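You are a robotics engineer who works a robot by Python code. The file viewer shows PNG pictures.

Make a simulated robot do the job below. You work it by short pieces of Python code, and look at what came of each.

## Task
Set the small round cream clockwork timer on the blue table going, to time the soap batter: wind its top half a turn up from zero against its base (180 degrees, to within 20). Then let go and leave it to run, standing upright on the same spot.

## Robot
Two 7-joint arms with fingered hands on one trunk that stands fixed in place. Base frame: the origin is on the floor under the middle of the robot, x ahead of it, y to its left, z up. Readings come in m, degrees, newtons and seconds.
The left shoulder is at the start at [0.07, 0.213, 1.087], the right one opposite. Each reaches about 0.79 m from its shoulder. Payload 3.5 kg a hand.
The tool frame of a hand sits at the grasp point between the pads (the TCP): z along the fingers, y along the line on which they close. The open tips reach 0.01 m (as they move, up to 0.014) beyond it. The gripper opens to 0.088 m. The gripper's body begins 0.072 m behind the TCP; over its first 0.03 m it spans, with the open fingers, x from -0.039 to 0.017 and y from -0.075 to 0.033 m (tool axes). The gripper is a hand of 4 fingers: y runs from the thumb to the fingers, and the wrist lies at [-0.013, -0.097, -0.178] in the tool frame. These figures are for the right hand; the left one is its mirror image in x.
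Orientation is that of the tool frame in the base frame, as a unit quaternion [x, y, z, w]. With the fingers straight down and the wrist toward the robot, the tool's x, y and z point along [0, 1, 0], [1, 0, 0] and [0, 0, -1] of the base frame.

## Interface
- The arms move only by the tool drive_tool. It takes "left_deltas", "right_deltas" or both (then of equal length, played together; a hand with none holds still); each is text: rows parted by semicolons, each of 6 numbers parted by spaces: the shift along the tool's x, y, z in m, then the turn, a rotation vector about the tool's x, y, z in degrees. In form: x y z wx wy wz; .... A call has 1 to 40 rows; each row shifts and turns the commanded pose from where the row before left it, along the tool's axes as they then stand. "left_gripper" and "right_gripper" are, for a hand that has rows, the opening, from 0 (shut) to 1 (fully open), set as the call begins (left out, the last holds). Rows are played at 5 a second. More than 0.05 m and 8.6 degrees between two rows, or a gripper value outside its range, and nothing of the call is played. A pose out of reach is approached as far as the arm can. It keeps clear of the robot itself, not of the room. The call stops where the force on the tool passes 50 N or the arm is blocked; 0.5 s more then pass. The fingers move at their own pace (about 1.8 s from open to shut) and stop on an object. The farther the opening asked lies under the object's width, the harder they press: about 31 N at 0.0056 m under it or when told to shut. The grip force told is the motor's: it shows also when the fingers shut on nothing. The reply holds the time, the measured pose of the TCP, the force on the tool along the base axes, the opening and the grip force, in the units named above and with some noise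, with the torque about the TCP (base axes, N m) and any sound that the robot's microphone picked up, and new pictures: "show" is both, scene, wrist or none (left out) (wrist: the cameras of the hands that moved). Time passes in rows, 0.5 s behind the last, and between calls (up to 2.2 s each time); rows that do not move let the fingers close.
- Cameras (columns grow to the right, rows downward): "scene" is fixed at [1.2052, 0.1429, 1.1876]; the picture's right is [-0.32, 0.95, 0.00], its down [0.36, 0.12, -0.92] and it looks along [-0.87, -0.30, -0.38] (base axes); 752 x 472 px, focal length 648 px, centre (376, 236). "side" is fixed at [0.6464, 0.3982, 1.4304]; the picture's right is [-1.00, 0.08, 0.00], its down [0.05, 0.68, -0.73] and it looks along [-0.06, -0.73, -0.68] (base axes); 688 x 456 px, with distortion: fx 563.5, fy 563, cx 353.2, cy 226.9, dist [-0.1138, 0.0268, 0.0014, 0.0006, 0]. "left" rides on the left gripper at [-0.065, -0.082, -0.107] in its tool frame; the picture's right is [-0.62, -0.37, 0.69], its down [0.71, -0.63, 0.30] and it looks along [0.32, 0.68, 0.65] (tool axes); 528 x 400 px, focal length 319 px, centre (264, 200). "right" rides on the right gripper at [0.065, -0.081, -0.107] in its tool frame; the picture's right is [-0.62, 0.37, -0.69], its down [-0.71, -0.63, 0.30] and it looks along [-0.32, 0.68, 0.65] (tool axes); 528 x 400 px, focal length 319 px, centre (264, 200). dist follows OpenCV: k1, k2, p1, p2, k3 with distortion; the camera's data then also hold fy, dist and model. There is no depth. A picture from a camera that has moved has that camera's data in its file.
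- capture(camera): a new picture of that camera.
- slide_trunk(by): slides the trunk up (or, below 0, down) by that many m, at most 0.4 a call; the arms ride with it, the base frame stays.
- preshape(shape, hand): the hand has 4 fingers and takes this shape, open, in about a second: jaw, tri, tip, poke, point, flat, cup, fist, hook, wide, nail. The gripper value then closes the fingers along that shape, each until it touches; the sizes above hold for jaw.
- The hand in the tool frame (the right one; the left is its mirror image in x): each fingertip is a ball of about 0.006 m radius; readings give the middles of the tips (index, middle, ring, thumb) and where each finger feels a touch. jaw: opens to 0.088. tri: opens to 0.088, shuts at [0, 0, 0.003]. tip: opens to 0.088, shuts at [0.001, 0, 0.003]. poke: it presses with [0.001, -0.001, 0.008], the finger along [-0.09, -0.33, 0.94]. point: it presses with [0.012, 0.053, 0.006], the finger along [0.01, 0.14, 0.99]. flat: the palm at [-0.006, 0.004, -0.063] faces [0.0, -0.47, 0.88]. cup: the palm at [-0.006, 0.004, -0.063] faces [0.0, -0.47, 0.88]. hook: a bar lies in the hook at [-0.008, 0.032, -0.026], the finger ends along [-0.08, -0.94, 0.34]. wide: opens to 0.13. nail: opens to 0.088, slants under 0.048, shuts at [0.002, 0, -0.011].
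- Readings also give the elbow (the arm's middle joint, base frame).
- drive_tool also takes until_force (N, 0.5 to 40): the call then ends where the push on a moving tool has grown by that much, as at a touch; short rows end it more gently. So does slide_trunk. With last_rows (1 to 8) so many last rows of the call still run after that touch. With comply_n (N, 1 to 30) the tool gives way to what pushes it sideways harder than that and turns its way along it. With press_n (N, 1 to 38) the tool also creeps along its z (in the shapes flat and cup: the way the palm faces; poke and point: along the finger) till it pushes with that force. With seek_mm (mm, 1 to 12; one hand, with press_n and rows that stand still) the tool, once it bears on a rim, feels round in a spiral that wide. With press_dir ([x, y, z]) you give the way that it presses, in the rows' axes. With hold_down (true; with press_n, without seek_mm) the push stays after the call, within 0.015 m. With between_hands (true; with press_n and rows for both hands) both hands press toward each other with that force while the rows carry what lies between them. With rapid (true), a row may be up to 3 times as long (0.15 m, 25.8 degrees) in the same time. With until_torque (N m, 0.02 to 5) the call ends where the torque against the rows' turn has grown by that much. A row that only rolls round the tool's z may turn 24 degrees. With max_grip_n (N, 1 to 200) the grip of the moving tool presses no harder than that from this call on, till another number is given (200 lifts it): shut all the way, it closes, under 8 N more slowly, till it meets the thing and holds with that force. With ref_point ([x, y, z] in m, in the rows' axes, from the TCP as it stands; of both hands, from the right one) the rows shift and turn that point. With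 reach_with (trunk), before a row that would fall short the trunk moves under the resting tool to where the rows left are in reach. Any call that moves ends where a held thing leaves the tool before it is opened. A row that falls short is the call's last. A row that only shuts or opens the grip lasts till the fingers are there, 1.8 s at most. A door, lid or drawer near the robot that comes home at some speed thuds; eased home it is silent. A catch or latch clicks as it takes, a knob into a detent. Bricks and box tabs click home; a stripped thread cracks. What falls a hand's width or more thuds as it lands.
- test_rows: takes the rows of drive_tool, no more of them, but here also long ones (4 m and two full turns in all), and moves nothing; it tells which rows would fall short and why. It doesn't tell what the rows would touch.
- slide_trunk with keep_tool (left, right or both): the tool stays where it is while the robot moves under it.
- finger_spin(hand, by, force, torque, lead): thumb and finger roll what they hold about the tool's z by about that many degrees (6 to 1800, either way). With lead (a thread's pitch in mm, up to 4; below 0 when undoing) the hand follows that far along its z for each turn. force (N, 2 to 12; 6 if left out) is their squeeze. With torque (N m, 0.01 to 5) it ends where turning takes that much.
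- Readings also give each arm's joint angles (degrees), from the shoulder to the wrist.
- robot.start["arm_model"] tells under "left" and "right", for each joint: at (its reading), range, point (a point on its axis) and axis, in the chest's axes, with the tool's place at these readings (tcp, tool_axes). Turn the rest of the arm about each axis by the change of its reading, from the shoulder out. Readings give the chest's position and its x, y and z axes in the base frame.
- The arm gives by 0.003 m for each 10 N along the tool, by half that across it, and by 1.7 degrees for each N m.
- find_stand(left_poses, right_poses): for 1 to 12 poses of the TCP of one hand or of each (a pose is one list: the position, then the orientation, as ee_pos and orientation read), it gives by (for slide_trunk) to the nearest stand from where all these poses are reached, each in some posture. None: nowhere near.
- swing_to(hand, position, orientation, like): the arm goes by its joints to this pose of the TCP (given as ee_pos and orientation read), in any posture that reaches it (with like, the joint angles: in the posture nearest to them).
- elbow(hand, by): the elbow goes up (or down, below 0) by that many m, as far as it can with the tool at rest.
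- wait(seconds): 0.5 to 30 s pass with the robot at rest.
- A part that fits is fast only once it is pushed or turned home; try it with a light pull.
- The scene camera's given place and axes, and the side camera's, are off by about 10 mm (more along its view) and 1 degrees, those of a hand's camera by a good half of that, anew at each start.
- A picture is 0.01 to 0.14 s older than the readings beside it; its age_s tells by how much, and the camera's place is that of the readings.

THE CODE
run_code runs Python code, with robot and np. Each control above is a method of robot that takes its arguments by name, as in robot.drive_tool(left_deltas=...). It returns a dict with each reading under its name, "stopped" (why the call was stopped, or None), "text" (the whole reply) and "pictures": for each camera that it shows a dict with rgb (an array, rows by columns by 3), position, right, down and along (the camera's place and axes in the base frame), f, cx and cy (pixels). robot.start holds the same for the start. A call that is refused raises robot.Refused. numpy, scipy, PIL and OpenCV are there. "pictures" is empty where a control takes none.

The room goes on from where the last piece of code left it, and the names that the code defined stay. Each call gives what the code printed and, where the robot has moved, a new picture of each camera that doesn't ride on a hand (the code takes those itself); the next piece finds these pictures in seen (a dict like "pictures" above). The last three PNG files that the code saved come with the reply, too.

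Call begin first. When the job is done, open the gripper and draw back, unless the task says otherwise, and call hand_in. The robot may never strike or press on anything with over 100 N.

Request:
begin()

```text
The code runs in /workdir/runs/start0.
clock: 0.0
left_ee_pos: [0.5441, 0.1214, 0.9826]
left_orientation: [0.708, 0.707, -0.001, -0.001]
left_force: [-0.3, 0.0, -0.3]
left_torque: [0.03, 0.01, 0.0]
left_finger_gap: 0.088
left_finger_force: 0.1
left_shape: jaw
left_fingertips: [[-0.0048, 0.0493, 0.0027], [0.0092, 0.0501, 0.0027], [0.0223, 0.0501, 0.0001], [0.0007, -0.0499, 0.0006]]
left_joint angles: [152.2, 4.9, 23.5, 107.9, 23.5, -8.7, 2.4]
left_elbow: [0.2291, 0.226, 1.3338]
right_ee_pos: [0.4672, -0.3108, 1.0045]
right_orientation: [0.707, 0.707, -0.001, 0.001]
right_force: [-0.7, 0.5, -0.2]
right_torque: [0.0, -0.03, 0.0]
right_finger_gap: 0.0872
right_finger_force: 0.1
right_shape: jaw
right_fingertips: [[0.0049, 0.0496, 0.002], [-0.0087, 0.0504, 0.0021], [-0.0226, 0.0499, 0.0001], [-0.0003, -0.05, 0.0008]]
right_joint angles: [159.6, -10.5, -39.5, 121.9, -38.1, -7.9, -10.3]
right_elbow: [0.1936, -0.1781, 1.3528]
trunk travel left (down, up): [-0.65, 0.19]
chest position: [0.0039, 0.0004, 1.0866]
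chest axes: [[1.0, -0.0002, -0.0028], [0.0002, 1.0, 0.0003], [0.0028, -0.0003, 1.0]]
at 0 s; pictures: scene, side
```

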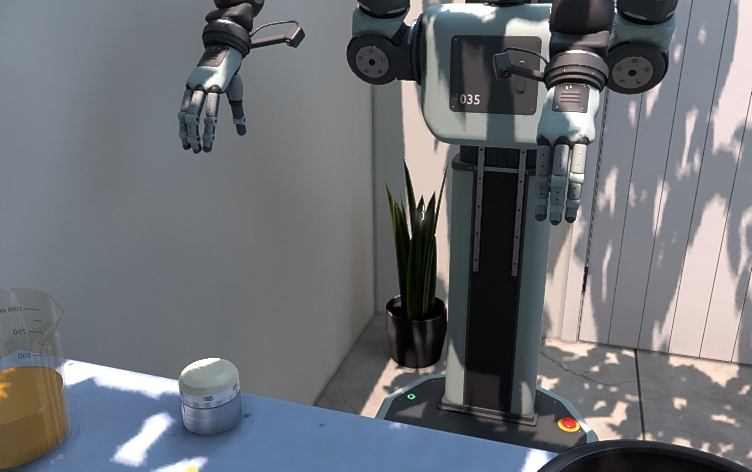

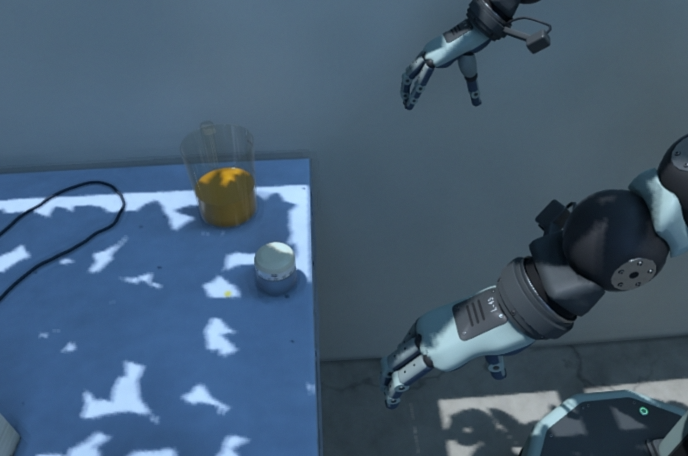

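```python
from PIL import Image
import cv2, json
print(robot.start.keys())
print(robot.start['arm_model'])
for k,p in robot.start['pictures'].items():
    print(k,{a:b for a,b in p.items() if a!='rgb'})
def save(im,name,box=None,s=1):
    I=Image.fromarray(im)
    if box: I=I.crop(box)
    if s!=1: I=I.resize((int(I.width*s),int(I.height*s)),Image.LANCZOS)
    I.save(name)
P=robot.start['pictures']
save(P['scene']['rgb'],'a.png',(150,335,270,455),7)
save(P['side']['rgb'],'b.png',(225,220,325,320),8)
r=robot.capture(camera='right'); print(r.keys())
r2=robot.capture(camera='left')
save(np.hstack([r2['pictures']['left']['rgb'],r['pictures']['right']['rgb']]),'c.png')
```

```text
dict_keys(['stopped', 'text', 'clock', 'left_ee_pos', 'left_orientation', 'left_force', 'left_torque', 'left_finger_gap', 'left_finger_force', 'left_shape', 'left_fingertips', 'left_joint angles', 'left_elbow', 'right_ee_pos', 'right_orientation', 'right_force', 'right_torque', 'right_finger_gap', 'right_finger_force', 'right_shape', 'right_fingertips', 'right_joint angles', 'right_elbow', 'trunk travel left (down, up)', 'chest position', 'chest axes', 'pictures', 'arm_model'])
{'left': {'at': [152.2, 4.87, 23.52, 107.94, 23.51, -8.67, 2.42], 'range': [[-66.0, 170.0], [-23.0, 147.0], [-147.0, 147.0], [2.0, 144.0], [-84.0, 84.0], [-115.0, 115.0], [-172.0, 172.0]], 'point': [[0.0669, 0.1458, 0.0003], [0.0669, 0.2133, 0.0003], [0.1079, 0.2208, 0.0784], [0.2273, 0.2269, 0.2493], [0.3904, 0.136, 0.1265], [0.4423, 0.1355, 0.0762], [0.4756, 0.1355, 0.0324]], 'axis': [[0.0, -1.0, 0.0003], [-0.8859, 0.0002, 0.4639], [-0.4622, -0.0851, -0.8827], [0.3175, 0.9135, -0.2544], [0.6948, -0.0415, 0.718], [-0.0337, -0.9991, -0.0252], [-0.6055, 0.0004, 0.7959]], 'slides': [False, False, False, False, False, False, False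], 'tcp': [0.54, 0.1228, -0.1012], 'tool_axes': [[0.0002, 1.0, -0.0004], [1.0, -0.0002, 0.0046], [0.0046, -0.0004, -1.0]]}, 'right': {'at': [159.56, -10.47, -39.52, 121.92, -38.14, -7.86, -10.27], 'range': [[-66.0, 170.0], [-23.0, 147.0], [-147.0, 147.0], [2.0, 144.0], [-84.0, 84.0], [-115.0, 115.0], [-172.0, 172.0]], 'point': [[0.0669, -0.145, 0.0004], [0.0669, -0.2125, 0.0004], [0.0971, -0.1964, 0.0821], [0.1896, -0.1769, 0.268], [0.3133, -0.3211, 0.1503], [0.3644, -0.3229, 0.0992], [0.3977, -0.3229, 0.0554]], 'axis': [[0.0, -1.0, 0.0003], [0.938, -0.0001, -0.3465], [0.3408, 0.182, 0.9224], [0.5484, 0.7584, -0.3523], [-0.693, 0.1764, -0.699], [-0.1422, -0.984, -0.1073], [0.6054, -0.0007, -0.7959]], 'slides': [False, False, False, False, False, False, False], 'tcp': [0.4621, -0.3104, -0.0782], 'tool_axes': [[0.0003, 1.0, -0.0006], [1.0, -0.0003, 0.0045], [0.0045, -0.0006, -1.0]]}}
scene {'position': array([1.2052, 0.1429, 1.1876]), 'right': array([-0.3236,  0.9462,  0.    ]), 'down': array([ 0.3614,  0.1236, -0.9242]), 'along': array([-0.8745, -0.2991, -0.3819]), 'f': 648.4, 'cx': 376.0, 'cy': 236.0, 'age_s': 0.095}
right {'position': array([ 0.3865, -0.2455,  1.1126]), 'right': array([ 0.3696, -0.6193,  0.6927]), 'down': array([-0.6296, -0.7152, -0.3036]), 'along': array([ 0.6835, -0.3239, -0.6542]), 'f': 318.8, 'cx': 264.0, 'cy': 200.0, 'age_s': 0.11}
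left {'position': array([0.4643, 0.0569, 1.0892]), 'right': array([-0.3698, -0.6188, -0.6931]), 'down': array([-0.6288,  0.7158, -0.3036]), 'along': array([ 0.684 ,  0.3235, -0.6538]), 'f': 318.8, 'cx': 264.0, 'cy': 200.0, 'age_s': 0.122}
side {'position': array([0.6464, 0.3982, 1.4304]), 'right': array([-0.9972,  0.0753,  0.    ]), 'down': array([ 0.0515,  0.6812, -0.7302]), 'along': array([-0.055 , -0.7282, -0.6832]), 'f': 563.5, 'cx': 353.2, 'cy': 226.9, 'fy': 563.0, 'dist': array([-0.1138,  0.0268,  0.0014,  0.0006,  0.    ]), 'model': 'radial', 'age_s': 0.089}
dict_keys(['stopped', 'text', 'taken', 'pictures'])
at 0 s; pictures: a.png, b.png, c.png
```

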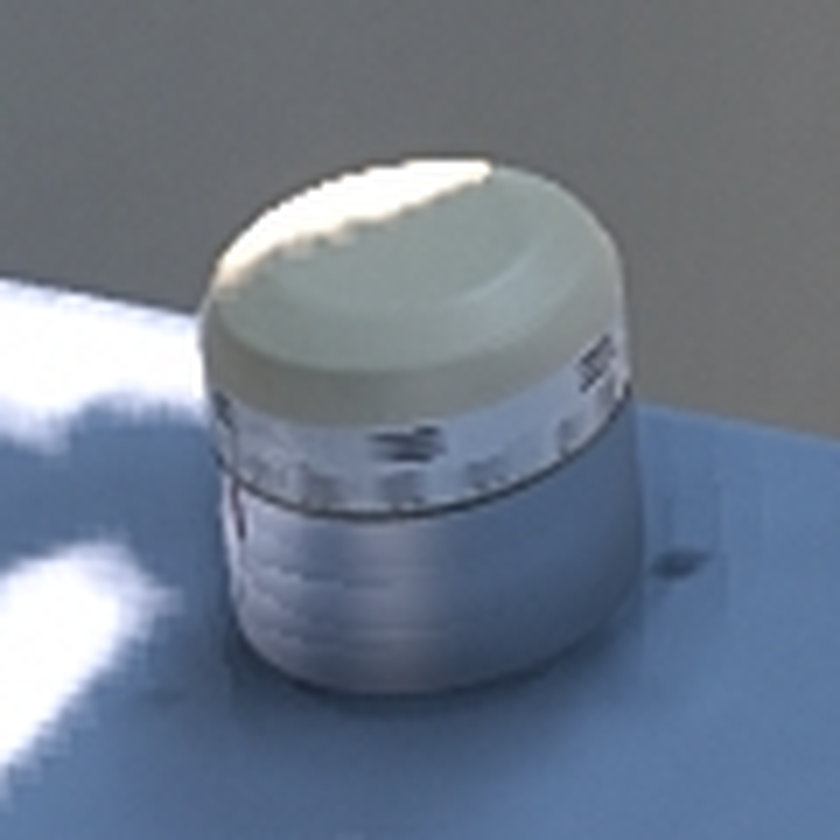

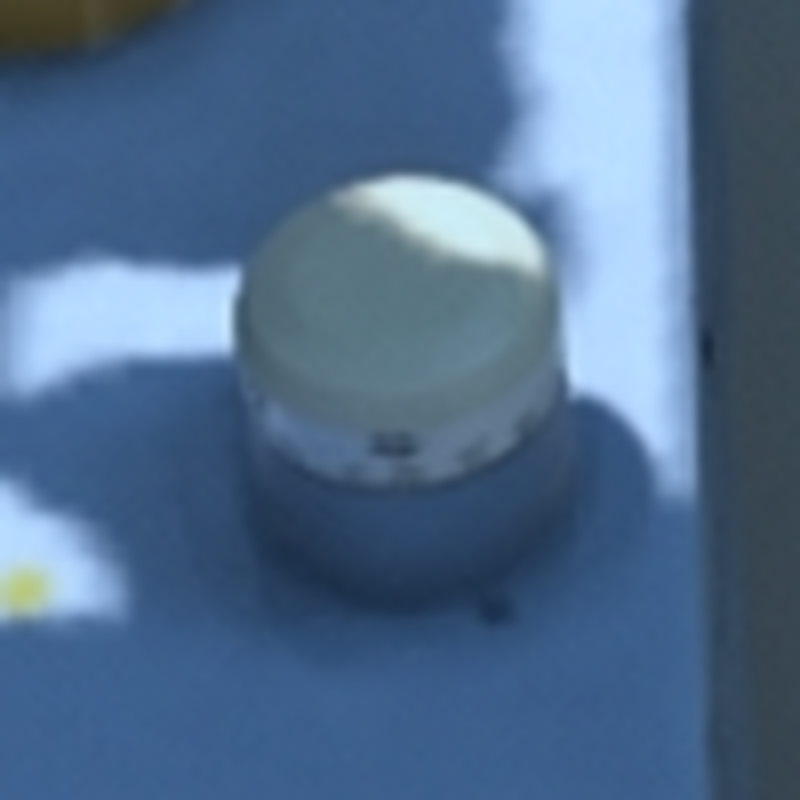

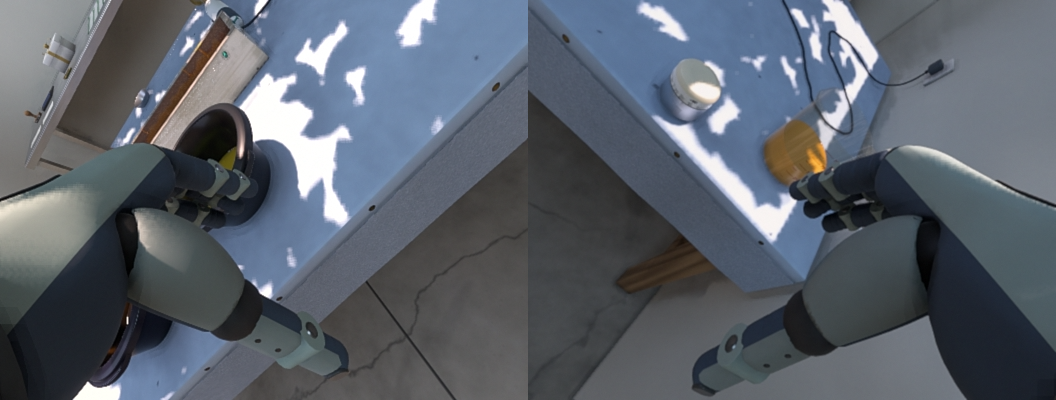

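```python
from scipy.spatial.transform import Rotation as Rot
def ray(c,u,v):
    if 'dist' in c:
        K=np.array([[c['f'],0,c['cx']],[0,c.get('fy',c['f']),c['cy']],[0,0,1]])
        x,y=cv2.undistortPoints(np.array([[[u,v]]],float),K,np.array(c['dist']))[0,0]
    else: x,y=(u-c['cx'])/c['f'],(v-c['cy'])/c['f']
    d=np.array(c['along'])+x*np.array(c['right'])+y*np.array(c['down'])
    return np.array(c['position']),d/np.linalg.norm(d)
def proj(c,X):
    X=np.atleast_2d(X)-np.array(c['position'])
    z=X@c['along'];x=X@c['right']/z;y=X@c['down']/z
    if 'dist' in c:
        k1,k2,p1,p2,k3=c['dist'];r2=x*x+y*y;q=1+k1*r2+k2*r2**2+k3*r2**3
        x,y=x*q+2*p1*x*y+p2*(r2+2*x*x),y*q+p1*(r2+2*y*y)+2*p2*x*y
    return np.c_[c['cx']+c['f']*x,c['cy']+c.get('fy',c['f'])*y]
def tri(rs):
    A=sum(np.eye(3)-np.outer(d,d) for o,d in rs);b=sum((np.eye(3)-np.outer(d,d))@o for o,d in rs)
    X=np.linalg.solve(A,b);return X,[np.linalg.norm(np.cross(X-o,d)) for o,d in rs]
def onz(c,u,v,z):
    o,d=ray(c,u,v);return o+d*(z-o[2])/d[2]
cr=r['pictures']['right']
save(cr['rgb'],'a.png',(115,40,215,140),8)
print(tri([ray(P['scene'],207,369),ray(P['side'],275,255),ray(cr,172,79)]))
print(tri([ray(P['scene'],207,369),ray(P['side'],275,255)]))
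print('spot',tri([ray(P['scene'],247,415.5),ray(P['side'],287,296)]))
print('yellow',tri([ray(P['scene'],192,469),ray(P['side'],228,294)]))
save(P['scene']['rgb'],'b.png',None,2)
save(P['side']['rgb'],'c.png',None,2)
```

```text
(array([ 0.7232629 , -0.2009825 ,  0.80994145]), [np.float64(0.006419924010145707), np.float64(0.006587794212920024), np.float64(0.007580481996156183)])
(array([ 0.72140721, -0.21087131,  0.80376655]), [np.float64(0.0031562001445643987), np.float64(0.003156200144564497)])
spot (array([ 0.707702  , -0.17727656,  0.74349042]), [np.float64(0.003800300999839689), np.float64(0.0038003009998397435)])
yellow (array([ 0.80057799, -0.18408449,  0.74788042]), [np.float64(0.0038756828195170155), np.float64(0.003875682819516966)])
at 0 s; pictures: a.png, b.png, c.png
```

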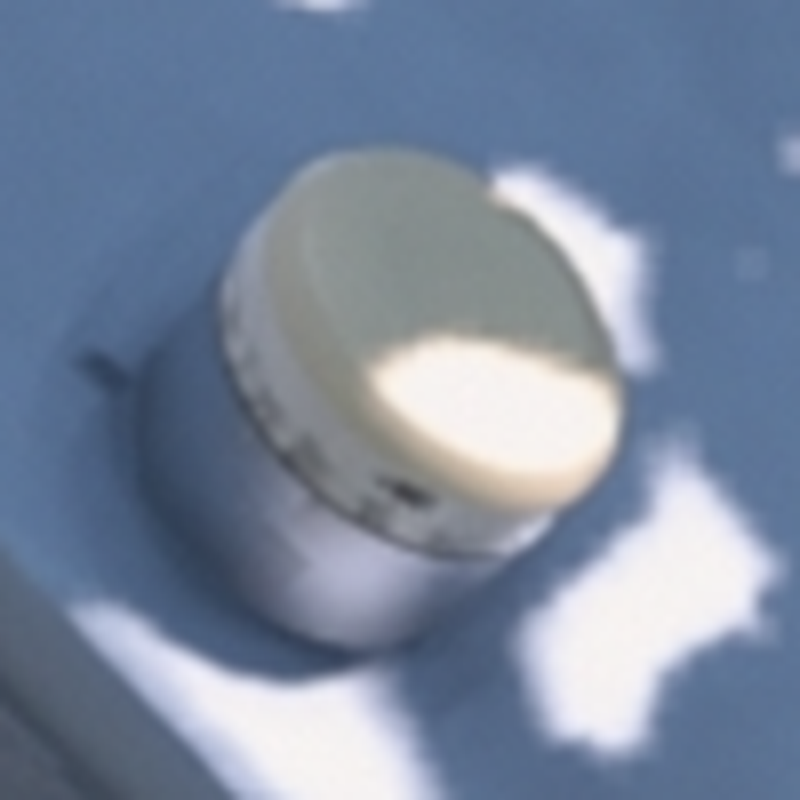

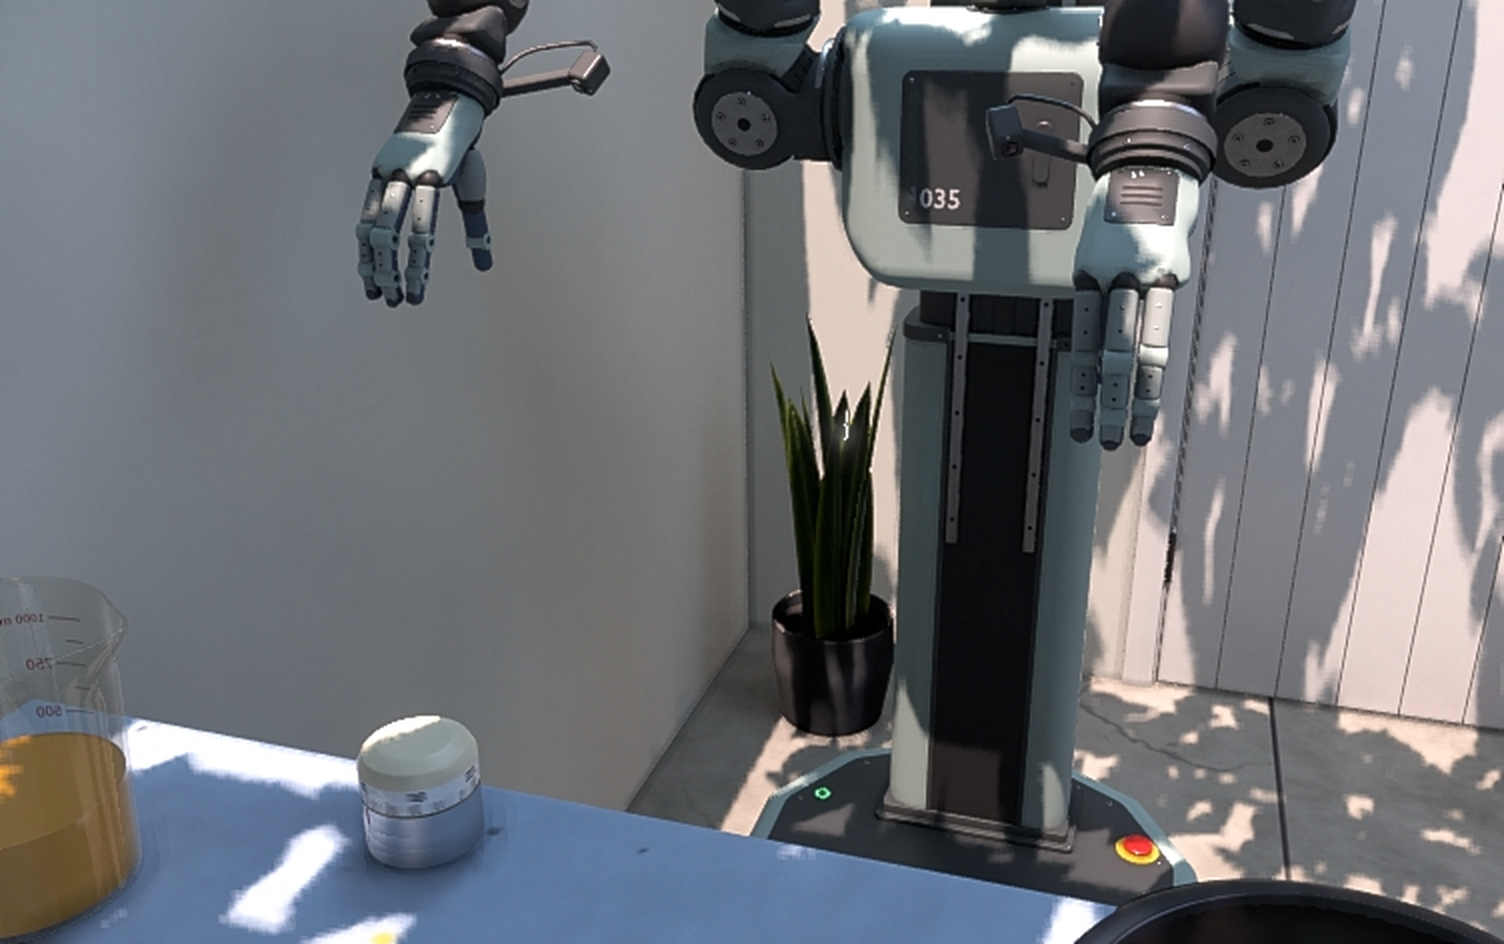

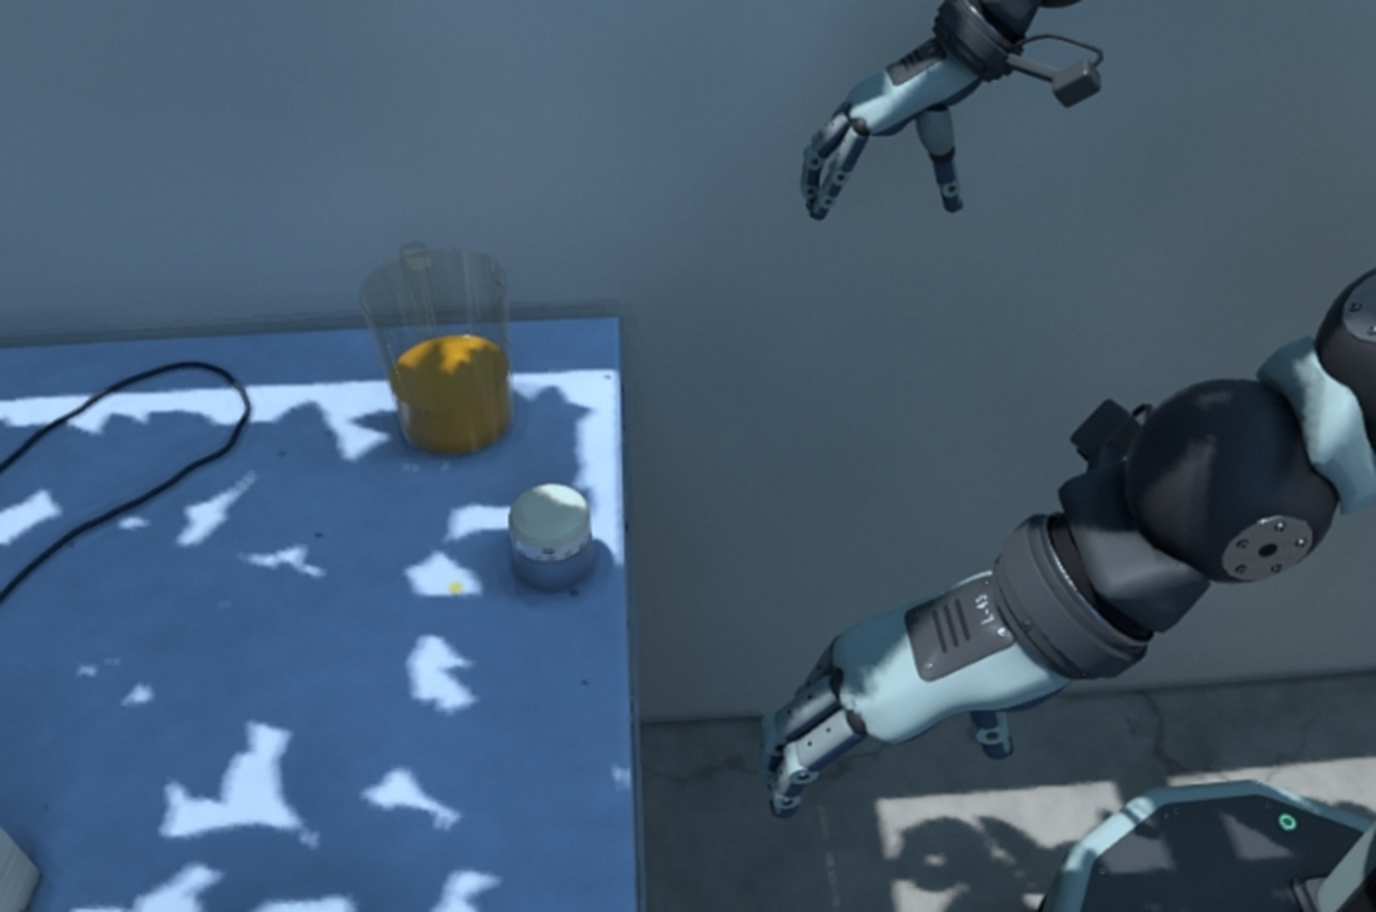

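```python
R0=np.array([[0,1,0],[1,0,0],[0,0,-1.]]).T
def Rz(a): return Rot.from_euler('z',a,degrees=True).as_matrix()
def Rdown(yaw,tilt=0): # tilt: fingers lean forward (away from wrist)
    return Rz(yaw)@Rot.from_euler('y',-tilt,degrees=True).as_matrix()@R0
def pose(p,R): return list(map(float,p))+list(map(float,Rot.from_matrix(R).as_quat()))
T=np.array([0.722,-0.205,0.79])
for yaw in [-60,-50,-40,-30,0,30,40,50,60]:
    try:
        q=robot.find_stand(right_poses=[pose(T,Rdown(yaw))]); print(yaw,q['text'])
    except robot.Refused as e: print(yaw,e)
# left hand from the side
for az in [-70,-60,-50,-40]:
  for pit in [10,25,40]:
    z=Rz(az)@np.array([np.cos(np.radians(pit)),0,-np.sin(np.radians(pit))]); y=Rz(az)@np.array([0,1,0]); x=np.cross(y,z)
    q=robot.find_stand(left_poses=[pose([0.722,-0.205,0.765],np.c_[x,y,z])]); print('L',az,pit,q['text'])
```

```text
-60 by: None
-50 by: None
-40 by: None
-30 by: None
0 by: -0.1
30 by: None
40 by: None
50 by: None
60 by: None
L -70 10 by: None
L -70 25 by: None
L -70 40 by: None
L -60 10 by: None
L -60 25 by: None
L -60 40 by: None
L -50 10 by: None
L -50 25 by: None
L -50 40 by: None
L -40 10 by: None
L -40 25 by: None
L -40 40 by: None
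at 0 s; pictures: scene, side
```

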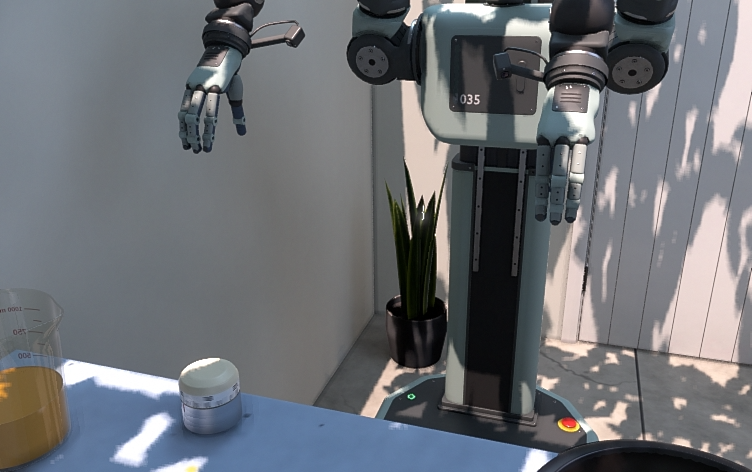

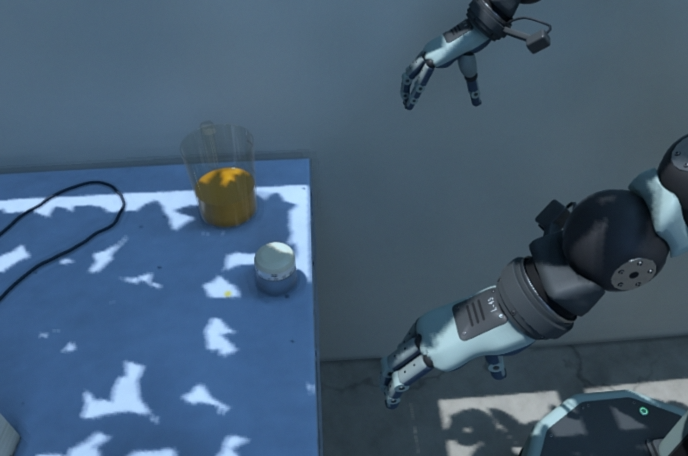

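```python
S={}
def upd(r):
    for k,v in r.items():
        if k not in('pictures',): S[k]=v
    return r
upd(robot.start)
def cur(h): return np.array(S[h+'_ee_pos']),Rot.from_quat(S[h+'_orientation']).as_matrix()
def rows_between(p0,Ra,p1,Rb,ds=0.02,da=6,n=None):
    rv=Rot.from_matrix(Ra.T@Rb).as_rotvec()
    if n is None: n=max(1,int(np.ceil(max(np.linalg.norm(p1-p0)/ds,np.degrees(np.linalg.norm(rv))/da))))
    out=[];R=Ra
    for i in range(n):
        out.append(np.r_[R.T@(p1-p0)/n,np.degrees(rv)/n]);R=R@Rot.from_rotvec(rv/n).as_matrix()
    return out
def txt(rows): return '; '.join(' '.join('%.5f'%x for x in r) for r in rows)
def brief(r,h='right'):
    p,R=cur(h)
    print('t',r.get('clock'),'stop',r.get('stopped'),h,'p',p,'yaw %.1f'%np.degrees(np.arctan2(R[1,1],R[0,1])),'z',R[:,2].round(3),'F',r.get(h+'_force'),'T',r.get(h+'_torque'),'gap',r.get(h+'_finger_gap'),'gf',r.get(h+'_finger_force'),'q',r.get(h+'_joint angles'))
def goto(h,p,R,ds=0.02,da=6,**kw):
    p0,Ra=cur(h)
    r=upd(robot.drive_tool(**{h+'_deltas':txt(rows_between(p0,Ra,np.array(p,float),R,ds,da))},**kw));brief(r,h);return r
r=upd(robot.slide_trunk(by=-0.08));print(r['text'])
r=goto('right',[0.66,-0.24,0.88],Rdown(0),show='wrist');print(r['text'])
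V=[]
c=robot.capture(camera='right')['pictures']['right'];V.append(c)
save(c['rgb'],'a.png',None,2)
```

```text
clock: 1.5
left_ee_pos: [0.5451, 0.1219, 0.9032]
left_orientation: [0.708, 0.707, -0.001, -0.001]
left_force: [-1.1, 1.2, 0.0]
left_torque: [0.0, 0.02, 0.0]
left_finger_gap: 0.088
left_finger_force: 0.0
left_shape: jaw
left_fingertips: [[-0.0048, 0.0493, 0.0027], [0.0092, 0.0501, 0.0027], [0.0223, 0.0501, 0.0001], [0.0007, -0.0499, 0.0006]]
left_joint angles: [152.3, 4.9, 23.5, 108.0, 23.5, -8.8, 2.4]
left_elbow: [0.2305, 0.2279, 1.2543]
right_ee_pos: [0.4673, -0.3104, 0.9278]
right_orientation: [0.707, 0.707, -0.001, 0.001]
right_force: [-0.4, 1.3, 0.4]
right_torque: [-0.02, -0.01, 0.0]
right_finger_gap: 0.0872
right_finger_force: 0.1
right_shape: jaw
right_fingertips: [[0.0049, 0.0496, 0.002], [-0.0087, 0.0504, 0.0021], [-0.0226, 0.0499, 0.0001], [-0.0003, -0.05, 0.0008]]
right_joint angles: [159.7, -10.5, -39.4, 121.8, -38.1, -8.0, -10.1]
right_elbow: [0.1908, -0.1761, 1.2724]
trunk travel left (down, up): [-0.57, 0.27]
chest position: [0.0016, -0.0002, 1.0077]
chest axes: [[1.0, 0.0, -0.0024], [0.0, 1.0, 0.0003], [0.0024, -0.0003, 1.0]]
t 4.8 stop None right p [ 0.6593 -0.2407  0.879 ] yaw 0.0 z [ 0.    -0.003 -1.   ] F [0.0, 0.0, 0.1] T [-0.05, -0.03, 0.01] gap 0.0872 gf 0.1 q [131.8, -8.0, -24.3, 76.6, -26.1, -16.8, 13.9]
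clock: 4.8
left_ee_pos: [0.5461, 0.1226, 0.9021]
left_orientation: [0.708, 0.707, -0.001, -0.001]
left_force: [-0.4, 0.6, 0.1]
left_torque: [0.04, -0.03, 0.0]
left_finger_gap: 0.088
left_finger_force: 0.0
left_shape: jaw
left_fingertips: [[-0.0048, 0.0493, 0.0027], [0.0092, 0.0501, 0.0027], [0.0223, 0.0501, 0.0001], [0.0007, -0.0499, 0.0006]]
left_joint angles: [152.3, 4.9, 23.5, 108.0, 23.5, -8.8, 2.4]
left_elbow: [0.2304, 0.2248, 1.255]
right_ee_pos: [0.6593, -0.2407, 0.879]
right_orientation: [0.707, 0.707, -0.001, 0.001]
right_force: [0.0, 0.0, 0.1]
right_torque: [-0.05, -0.03, 0.01]
right_finger_gap: 0.0872
right_finger_force: 0.1
right_shape: jaw
right_fingertips: [[0.0049, 0.0496, 0.002], [-0.0087, 0.0504, 0.0021], [-0.0226, 0.0499, 0.0001], [-0.0003, -0.05, 0.0008]]
right_joint angles: [131.8, -8.0, -24.3, 76.6, -26.1, -16.8, 13.9]
right_elbow: [0.3075, -0.1857, 1.1832]
right joints allow a turn about the tool's z of: [90.0, -50.0]
trunk travel left (down, up): [-0.57, 0.27]
chest position: [0.0037, -0.0, 1.0078]
chest axes: [[1.0, 0.0, -0.0035], [0.0, 1.0, 0.0002], [0.0035, -0.0002, 1.0]]
at 5 s; pictures: scene, side, a.png
```

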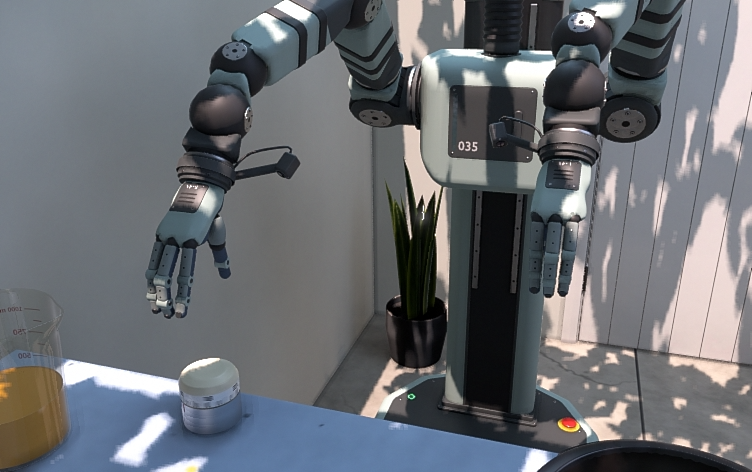

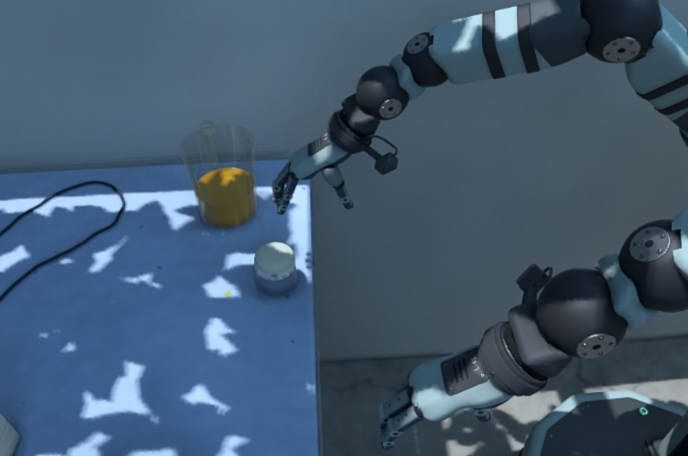

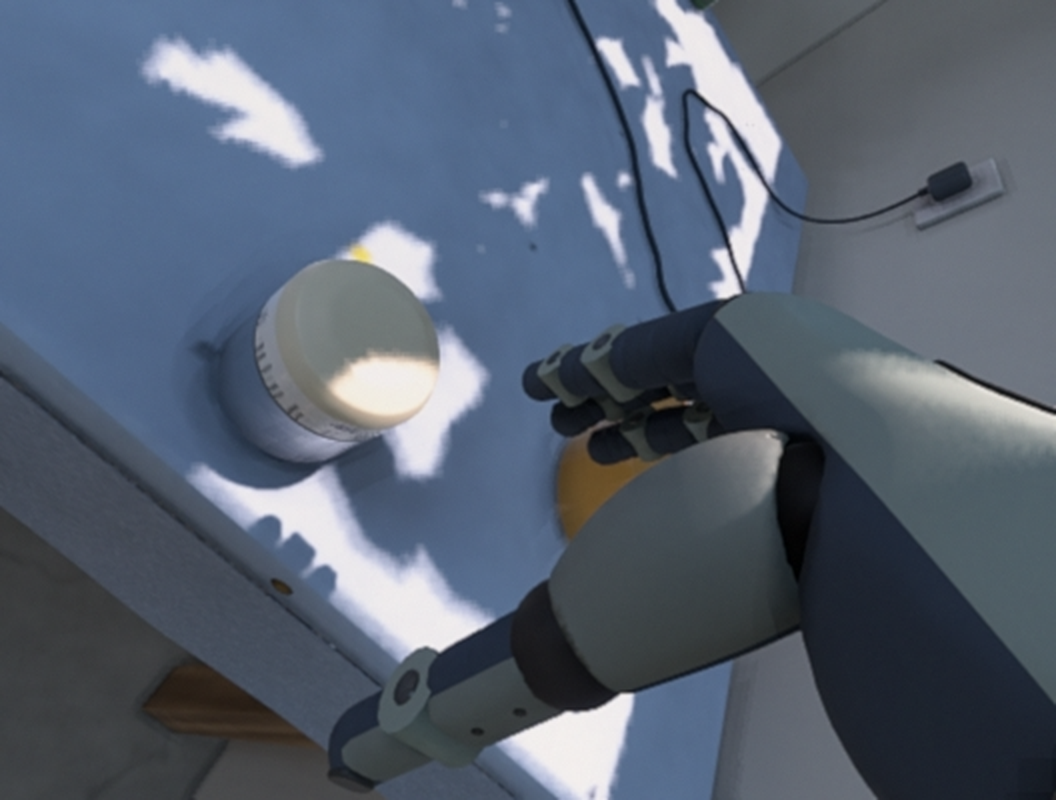

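```python
print('timer top',tri([ray(V[0],180,167),ray(cr,172,79)]), onz(V[0],180,167,0.805))
print('yellow',tri([ray(V[0],180,126.5),ray(P['scene'],192,469),ray(P['side'],228,294)]))
print('spot',tri([ray(V[0],102,175),ray(cr,115+105/8,40+372/8)]))
print('jug base',onz(P['side'],228,208,0.745),'jug rim', [onz(P['side'],u,v,0.90).round(3) for u,v in [(181,148),(254,140),(218,165)]])
print('spout', tri([ray(P['scene'],63,308),ray(P['side'],222,165)]))
print('table edge',[onz(V[0],u,v,0.745).round(3) for u,v in [(0,170),(200,340)]], [onz(P['side'],u,v,0.745).round(3) for u,v in [(310,160),(318,440)]])
VP=[cur('right')]
def snap(name=None,s=2):
    c=robot.capture(camera='right')['pictures']['right'];V.append(c);VP.append(cur('right'))
    if name: save(c['rgb'],name,None,s)
    return c
goto('right',[0.655,-0.26,0.83],Rdown(0,30));snap('a.png')
goto('right',[0.68,-0.19,0.87],Rdown(-35,15));snap('b.png')
goto('right',[0.68,-0.22,0.87],Rdown(40,10));snap('c.png')
```

```text
timer top (array([ 0.71429957, -0.19430382,  0.8150301 ]), [np.float64(0.0006473936409851412), np.float64(0.000647393640985155)]) [ 0.72171243 -0.19496101  0.805     ]
yellow (array([ 0.80096642, -0.17897333,  0.7509631 ]), [np.float64(0.004682314442959448), np.float64(0.003709761717938712), np.float64(0.005965159855835261)])
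spot (array([ 0.70013587, -0.16454452,  0.76115799]), [np.float64(0.0004511557015982437), np.float64(0.00045115570159829065)])
jug base [ 0.81940482 -0.40128994  0.745     ] jug rim [array([ 0.872, -0.379,  0.9  ]), array([ 0.752, -0.391,  0.9  ]), array([ 0.806, -0.326,  0.9  ])]
spout (array([ 0.79635082, -0.30966079,  0.90162146]), [np.float64(0.007968447178834402), np.float64(0.007968447178834557)])
table edge [array([ 0.664, -0.124,  0.745]), array([ 0.662, -0.308,  0.745])] [array([ 0.664, -0.539,  0.745]), array([0.666, 0.063, 0.745])]
t 6.4 stop None right p [ 0.6542 -0.2591  0.8288] yaw 0.2 z [ 0.501  0.005 -0.865] F [-0.2, 0.7, -0.3] T [0.02, -0.01, -0.01] gap 0.0872 gf 0.0 q [126.9, -9.3, -23.6, 100.6, -20.9, 40.0, 6.3]
t 8.3 stop None right p [ 0.6813 -0.1902  0.8718] yaw -35.2 z [ 0.205 -0.151 -0.967] F [0.9, 0.3, -0.5] T [0.02, -0.01, 0.0] gap 0.0876 gf 0.0 q [128.6, -14.0, 7.5, 73.8, 36.6, -13.0, 29.8]
t 11.4 stop None right p [ 0.6808 -0.2208  0.8696] yaw 40.1 z [ 0.139  0.111 -0.984] F [-0.2, 0.6, 0.1] T [0.0, -0.02, 0.01] gap 0.0876 gf 0.1 q [123.2, 17.0, -0.7, 61.6, -33.2, -26.6, -32.8]
at 11 s; pictures: scene, side, a.png, b.png, c.png
```

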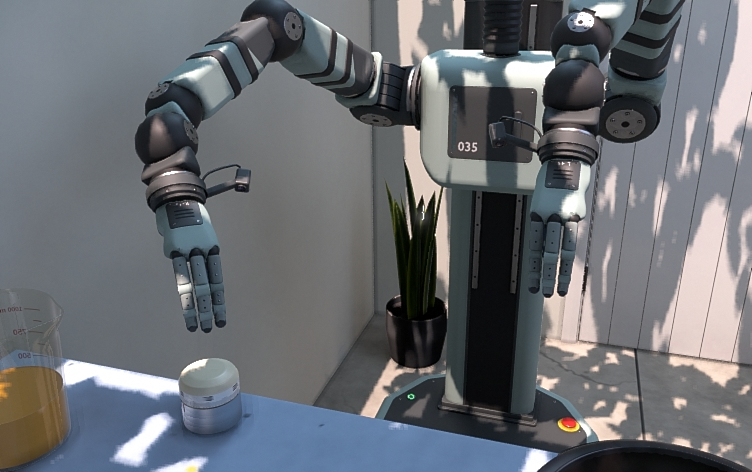

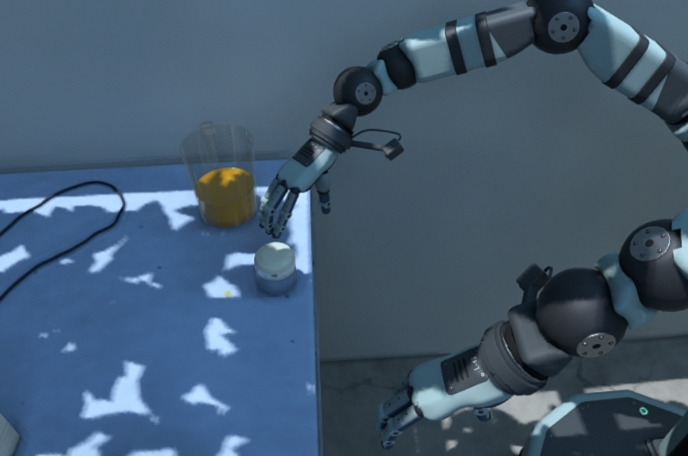

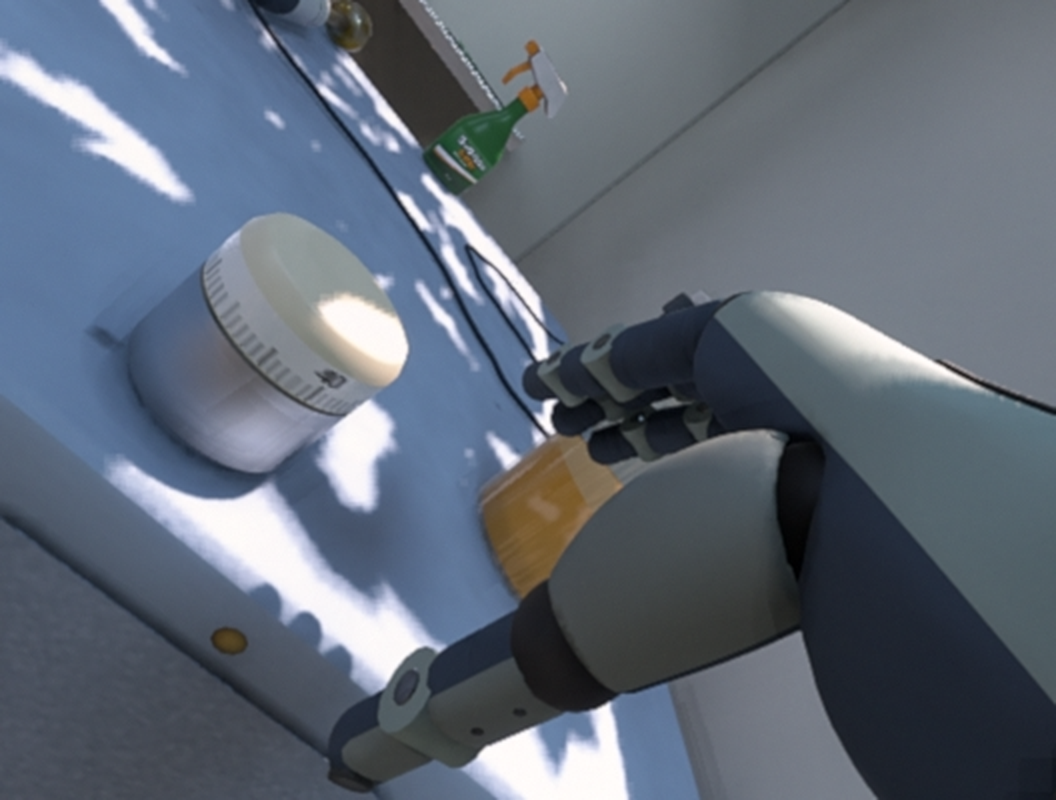

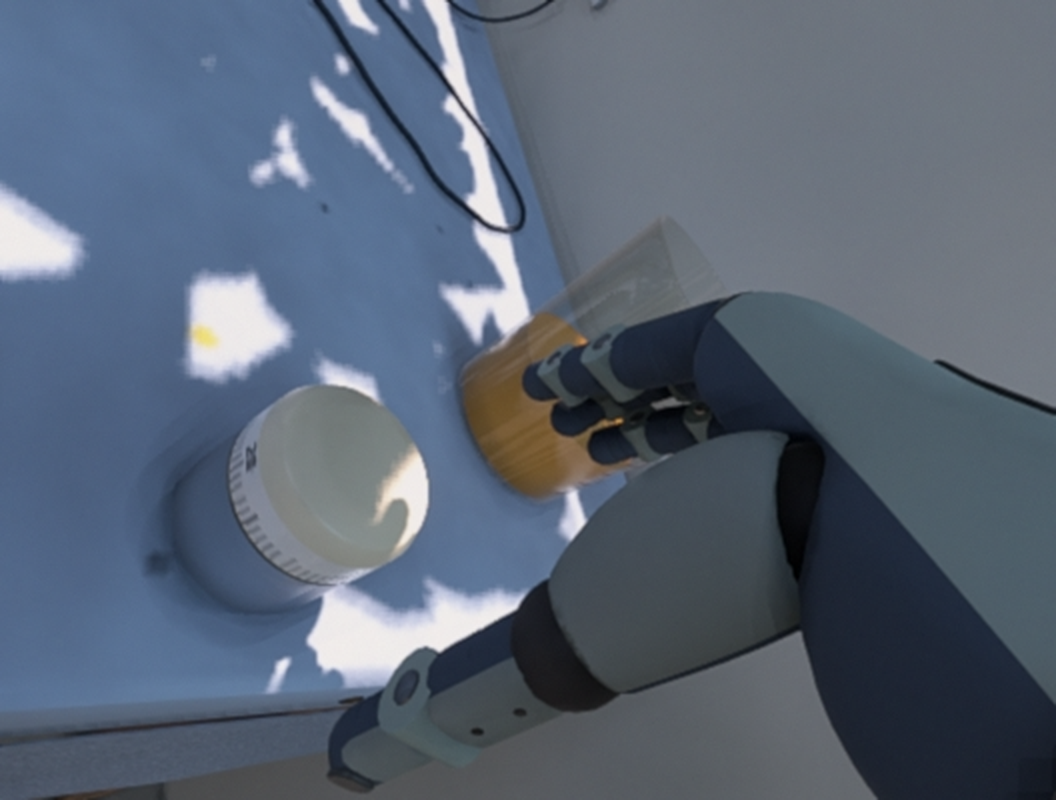

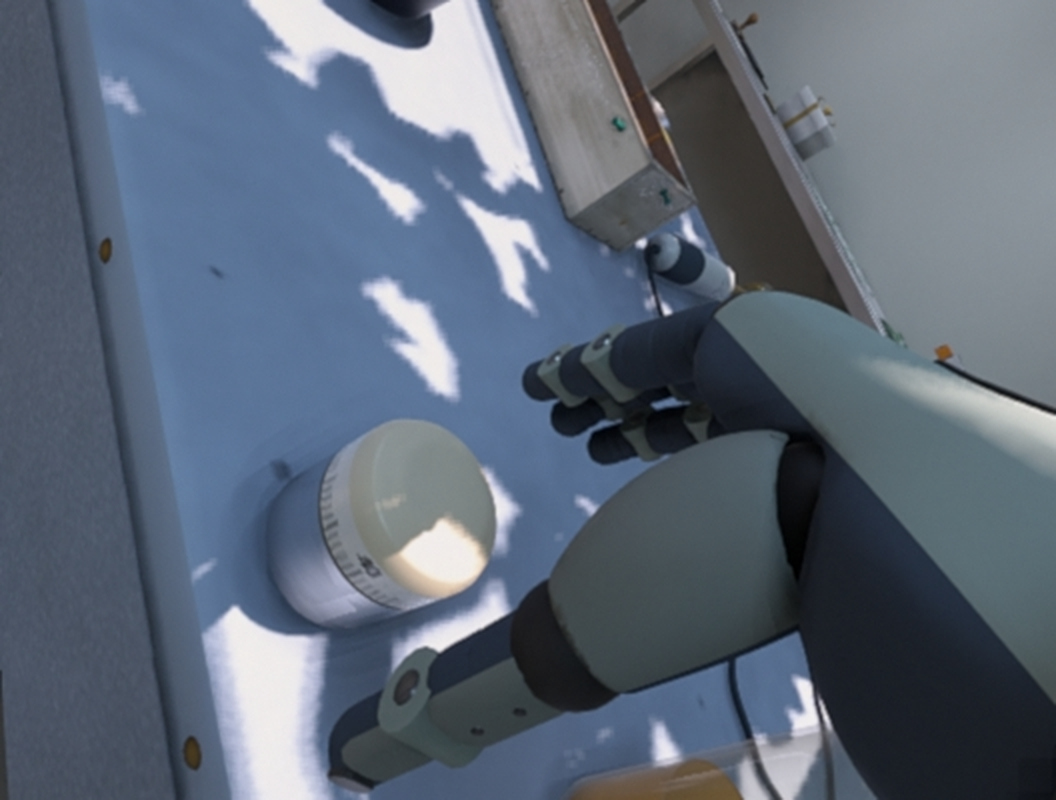

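```python
from scipy.optimize import least_squares
def camfix(i,x):
    c=dict(V[i]);p,R=VP[i]
    dR=R@Rot.from_rotvec(x[3:6]).as_matrix()@R.T
    c['position']=c['position']+R@x[:3]
    for k in('right','down','along'): c[k]=dR@c[k]
    return c
feat={'spot':{0:(204,350),1:(107,337),2:(157,563),3:(280,470)},'yel':{0:(360,253),2:(204,336)},'scr':{0:(281,586),1:(229,640),3:(192,752),2:(350,701)},'sp2':{0:(533,246),2:(324,207)}}
# seam points (2x pixels)
seam={0:[(256,340),(262,375),(285,412),(320,434),(350,441)],1:[(203,278),(212,315),(240,356),(285,393),(335,415)],2:[(229,475),(235,510),(260,552),(295,577),(330,586)],3:[(321,490),(321,520),(335,560),(365,594),(395,608)]}
bot={1:[(127,365),(145,410),(190,450),(240,471)],2:[(175,515),(185,565),(220,602)],3:[(270,540),(285,590),(320,624)],0:[(219,380),(240,430),(285,460)]}
top={0:[(345,260),(400,283),(432,330),(438,370)],1:[(280,213),(335,240),(385,295),(406,345)],2:[(335,385),(390,413),(422,460),(428,500)],3:[(415,420),(465,448),(492,495)]}
th=np.radians(np.arange(0,360,0.5))
def circ(cx,cy,z,r): return np.c_[cx+r*np.cos(th),cy+r*np.sin(th),z+0*th]
def res(x):
    o=list(x[:3]/0.005*0.7)+list(x[3:6]/0.01*0.7)
    cs=[camfix(i,x) for i in range(4)]
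    cx,cy,z0,zs,zt,r,rt=x[6:13]
    for j,(k,f) in enumerate(feat.items()):
        X=x[13+3*j:16+3*j]
        for i,uv in f.items(): o+=list(proj(cs[i],X)[0]-np.array(uv)/2+0.25)
        if k!='scr': o.append((X[2]-z0)/0.001)
    for D,z,rr in((seam,zs,r),(bot,z0+0.001,r),(top,zt,rt)):
        for i,pts in D.items():
            q=proj(cs[i],circ(cx,cy,z,rr))
            for uv in pts:
                uv=np.array(uv)/2-0.25;d=np.linalg.norm(q-uv,axis=1);m=d.argmin();t=q[(m+1)%len(q)]-q[m-1];t/=np.linalg.norm(t)
                o.append(t[0]*(uv-q[m])[1]-t[1]*(uv-q[m])[0])
    return np.array(o)
x0=np.r_[np.zeros(6),0.72,-0.197,0.75,0.78,0.805,0.032,0.028,0.7,-0.165,0.75,0.8,-0.18,0.75,0.66,-0.22,0.745,0.92,-0.25,0.75]
sol=least_squares(res,x0,x_scale=0.001,diff_step=None);X=sol.x
print(X.round(4),np.sqrt(np.mean(sol.fun**2)))
c=camfix(0,X);p,R=VP[0]
tips=np.array(S['right_fingertips'])@R.T+p
print(proj(c,tips)*2+.5,proj(V[0],tips)*2+.5)
```

```text
[-0.0059  0.0038 -0.0046 -0.0088  0.0051  0.01    0.7213 -0.2029  0.7657
  0.798   0.8219  0.029   0.0273  0.7071 -0.1704  0.7656  0.7974 -0.1815
  0.766   0.6665 -0.2498  0.7487  0.9126 -0.2451  0.7657] 0.7610416402256347
[[536.07094409 372.25161542]
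 [566.25901016 404.60842186]
 [599.5990217  436.93637595]
 [360.67552681 735.45596726]] [[569.51289134 373.82661434]
 [598.27352624 406.27168376]
 [630.54887349 438.77588999]
 [409.29411734 730.58400894]]
at 11 s; pictures: none, as the robot has not moved
```

```python
tipsT=np.array(S['right_fingertips'])
tipuv=np.array([(543,381),(571,417),(608,445),(360,757)])/2-0.25
def res2(x):
    c=camfix(0,x);p,R=VP[0]
    return np.r_[res(x),((proj(c,tipsT@R.T+p)-tipuv)/np.array([[1.5],[1.5],[1.5],[3]])).ravel()]
sol=least_squares(res2,X,x_scale=0.001);X=sol.x
print(X.round(4),np.sqrt(np.mean(sol.fun**2)),sol.fun[-8:])
def unwrap(c,cx,cy,r,z0,z1,ppd=3,ppm=6000):
    a=np.radians(np.arange(-60,300,1/ppd));z=np.arange(z1,z0,-1/ppm)
    A,Z=np.meshgrid(a,z);Pn=np.c_[cx+r*np.cos(A.ravel()),cy+r*np.sin(A.ravel()),Z.ravel()]
    uv=proj(c,Pn).astype(np.float32)
    im=cv2.remap(c['rgb'],uv[:,0].reshape(A.shape),uv[:,1].reshape(A.shape),cv2.INTER_CUBIC)
    vis=((np.array(c['position'])-Pn)[:,:2]*np.c_[np.cos(A.ravel()),np.sin(A.ravel())]).sum(1)>0
    im[~vis.reshape(A.shape)]=0
    for d in range(-60,300,30):
        cv2.line(im,((d+60)*ppd,im.shape[0]-8),((d+60)*ppd,im.shape[0]),(255,255,0),1);cv2.putText(im,str(d),((d+60)*ppd+2,im.shape[0]-3),0,0.35,(255,255,0))
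    return im
cx,cy,z0,zs,zt,rr,rt=X[6:13]
save(np.vstack([unwrap(camfix(i,X),cx,cy,rr,zs-0.008,zs+0.016) for i in range(4)]),'a.png')
ims=[robot.capture(camera='scene')['pictures']['scene']['rgb'].astype(float) for i in range(6)]
save(np.mean(ims,0).astype(np.uint8),'b.png',(165,345,255,445),9)
```

```text
[-2.800e-03  6.700e-03 -3.900e-03 -4.000e-04 -8.800e-03  1.290e-02
  7.212e-01 -2.026e-01  7.662e-01  7.984e-01  8.216e-01  2.860e-02
  2.770e-02  7.072e-01 -1.705e-01  7.660e-01  7.963e-01 -1.819e-01
  7.662e-01  6.664e-01 -2.492e-01  7.503e-01  9.086e-01 -2.447e-01
  7.660e-01] 0.9121415901937506 [-1.26953353 -1.0248214  -0.62991021 -2.17469653 -1.93021146 -0.62099222
  0.30696446 -1.14566083]
at 11 s; pictures: a.png, b.png
```

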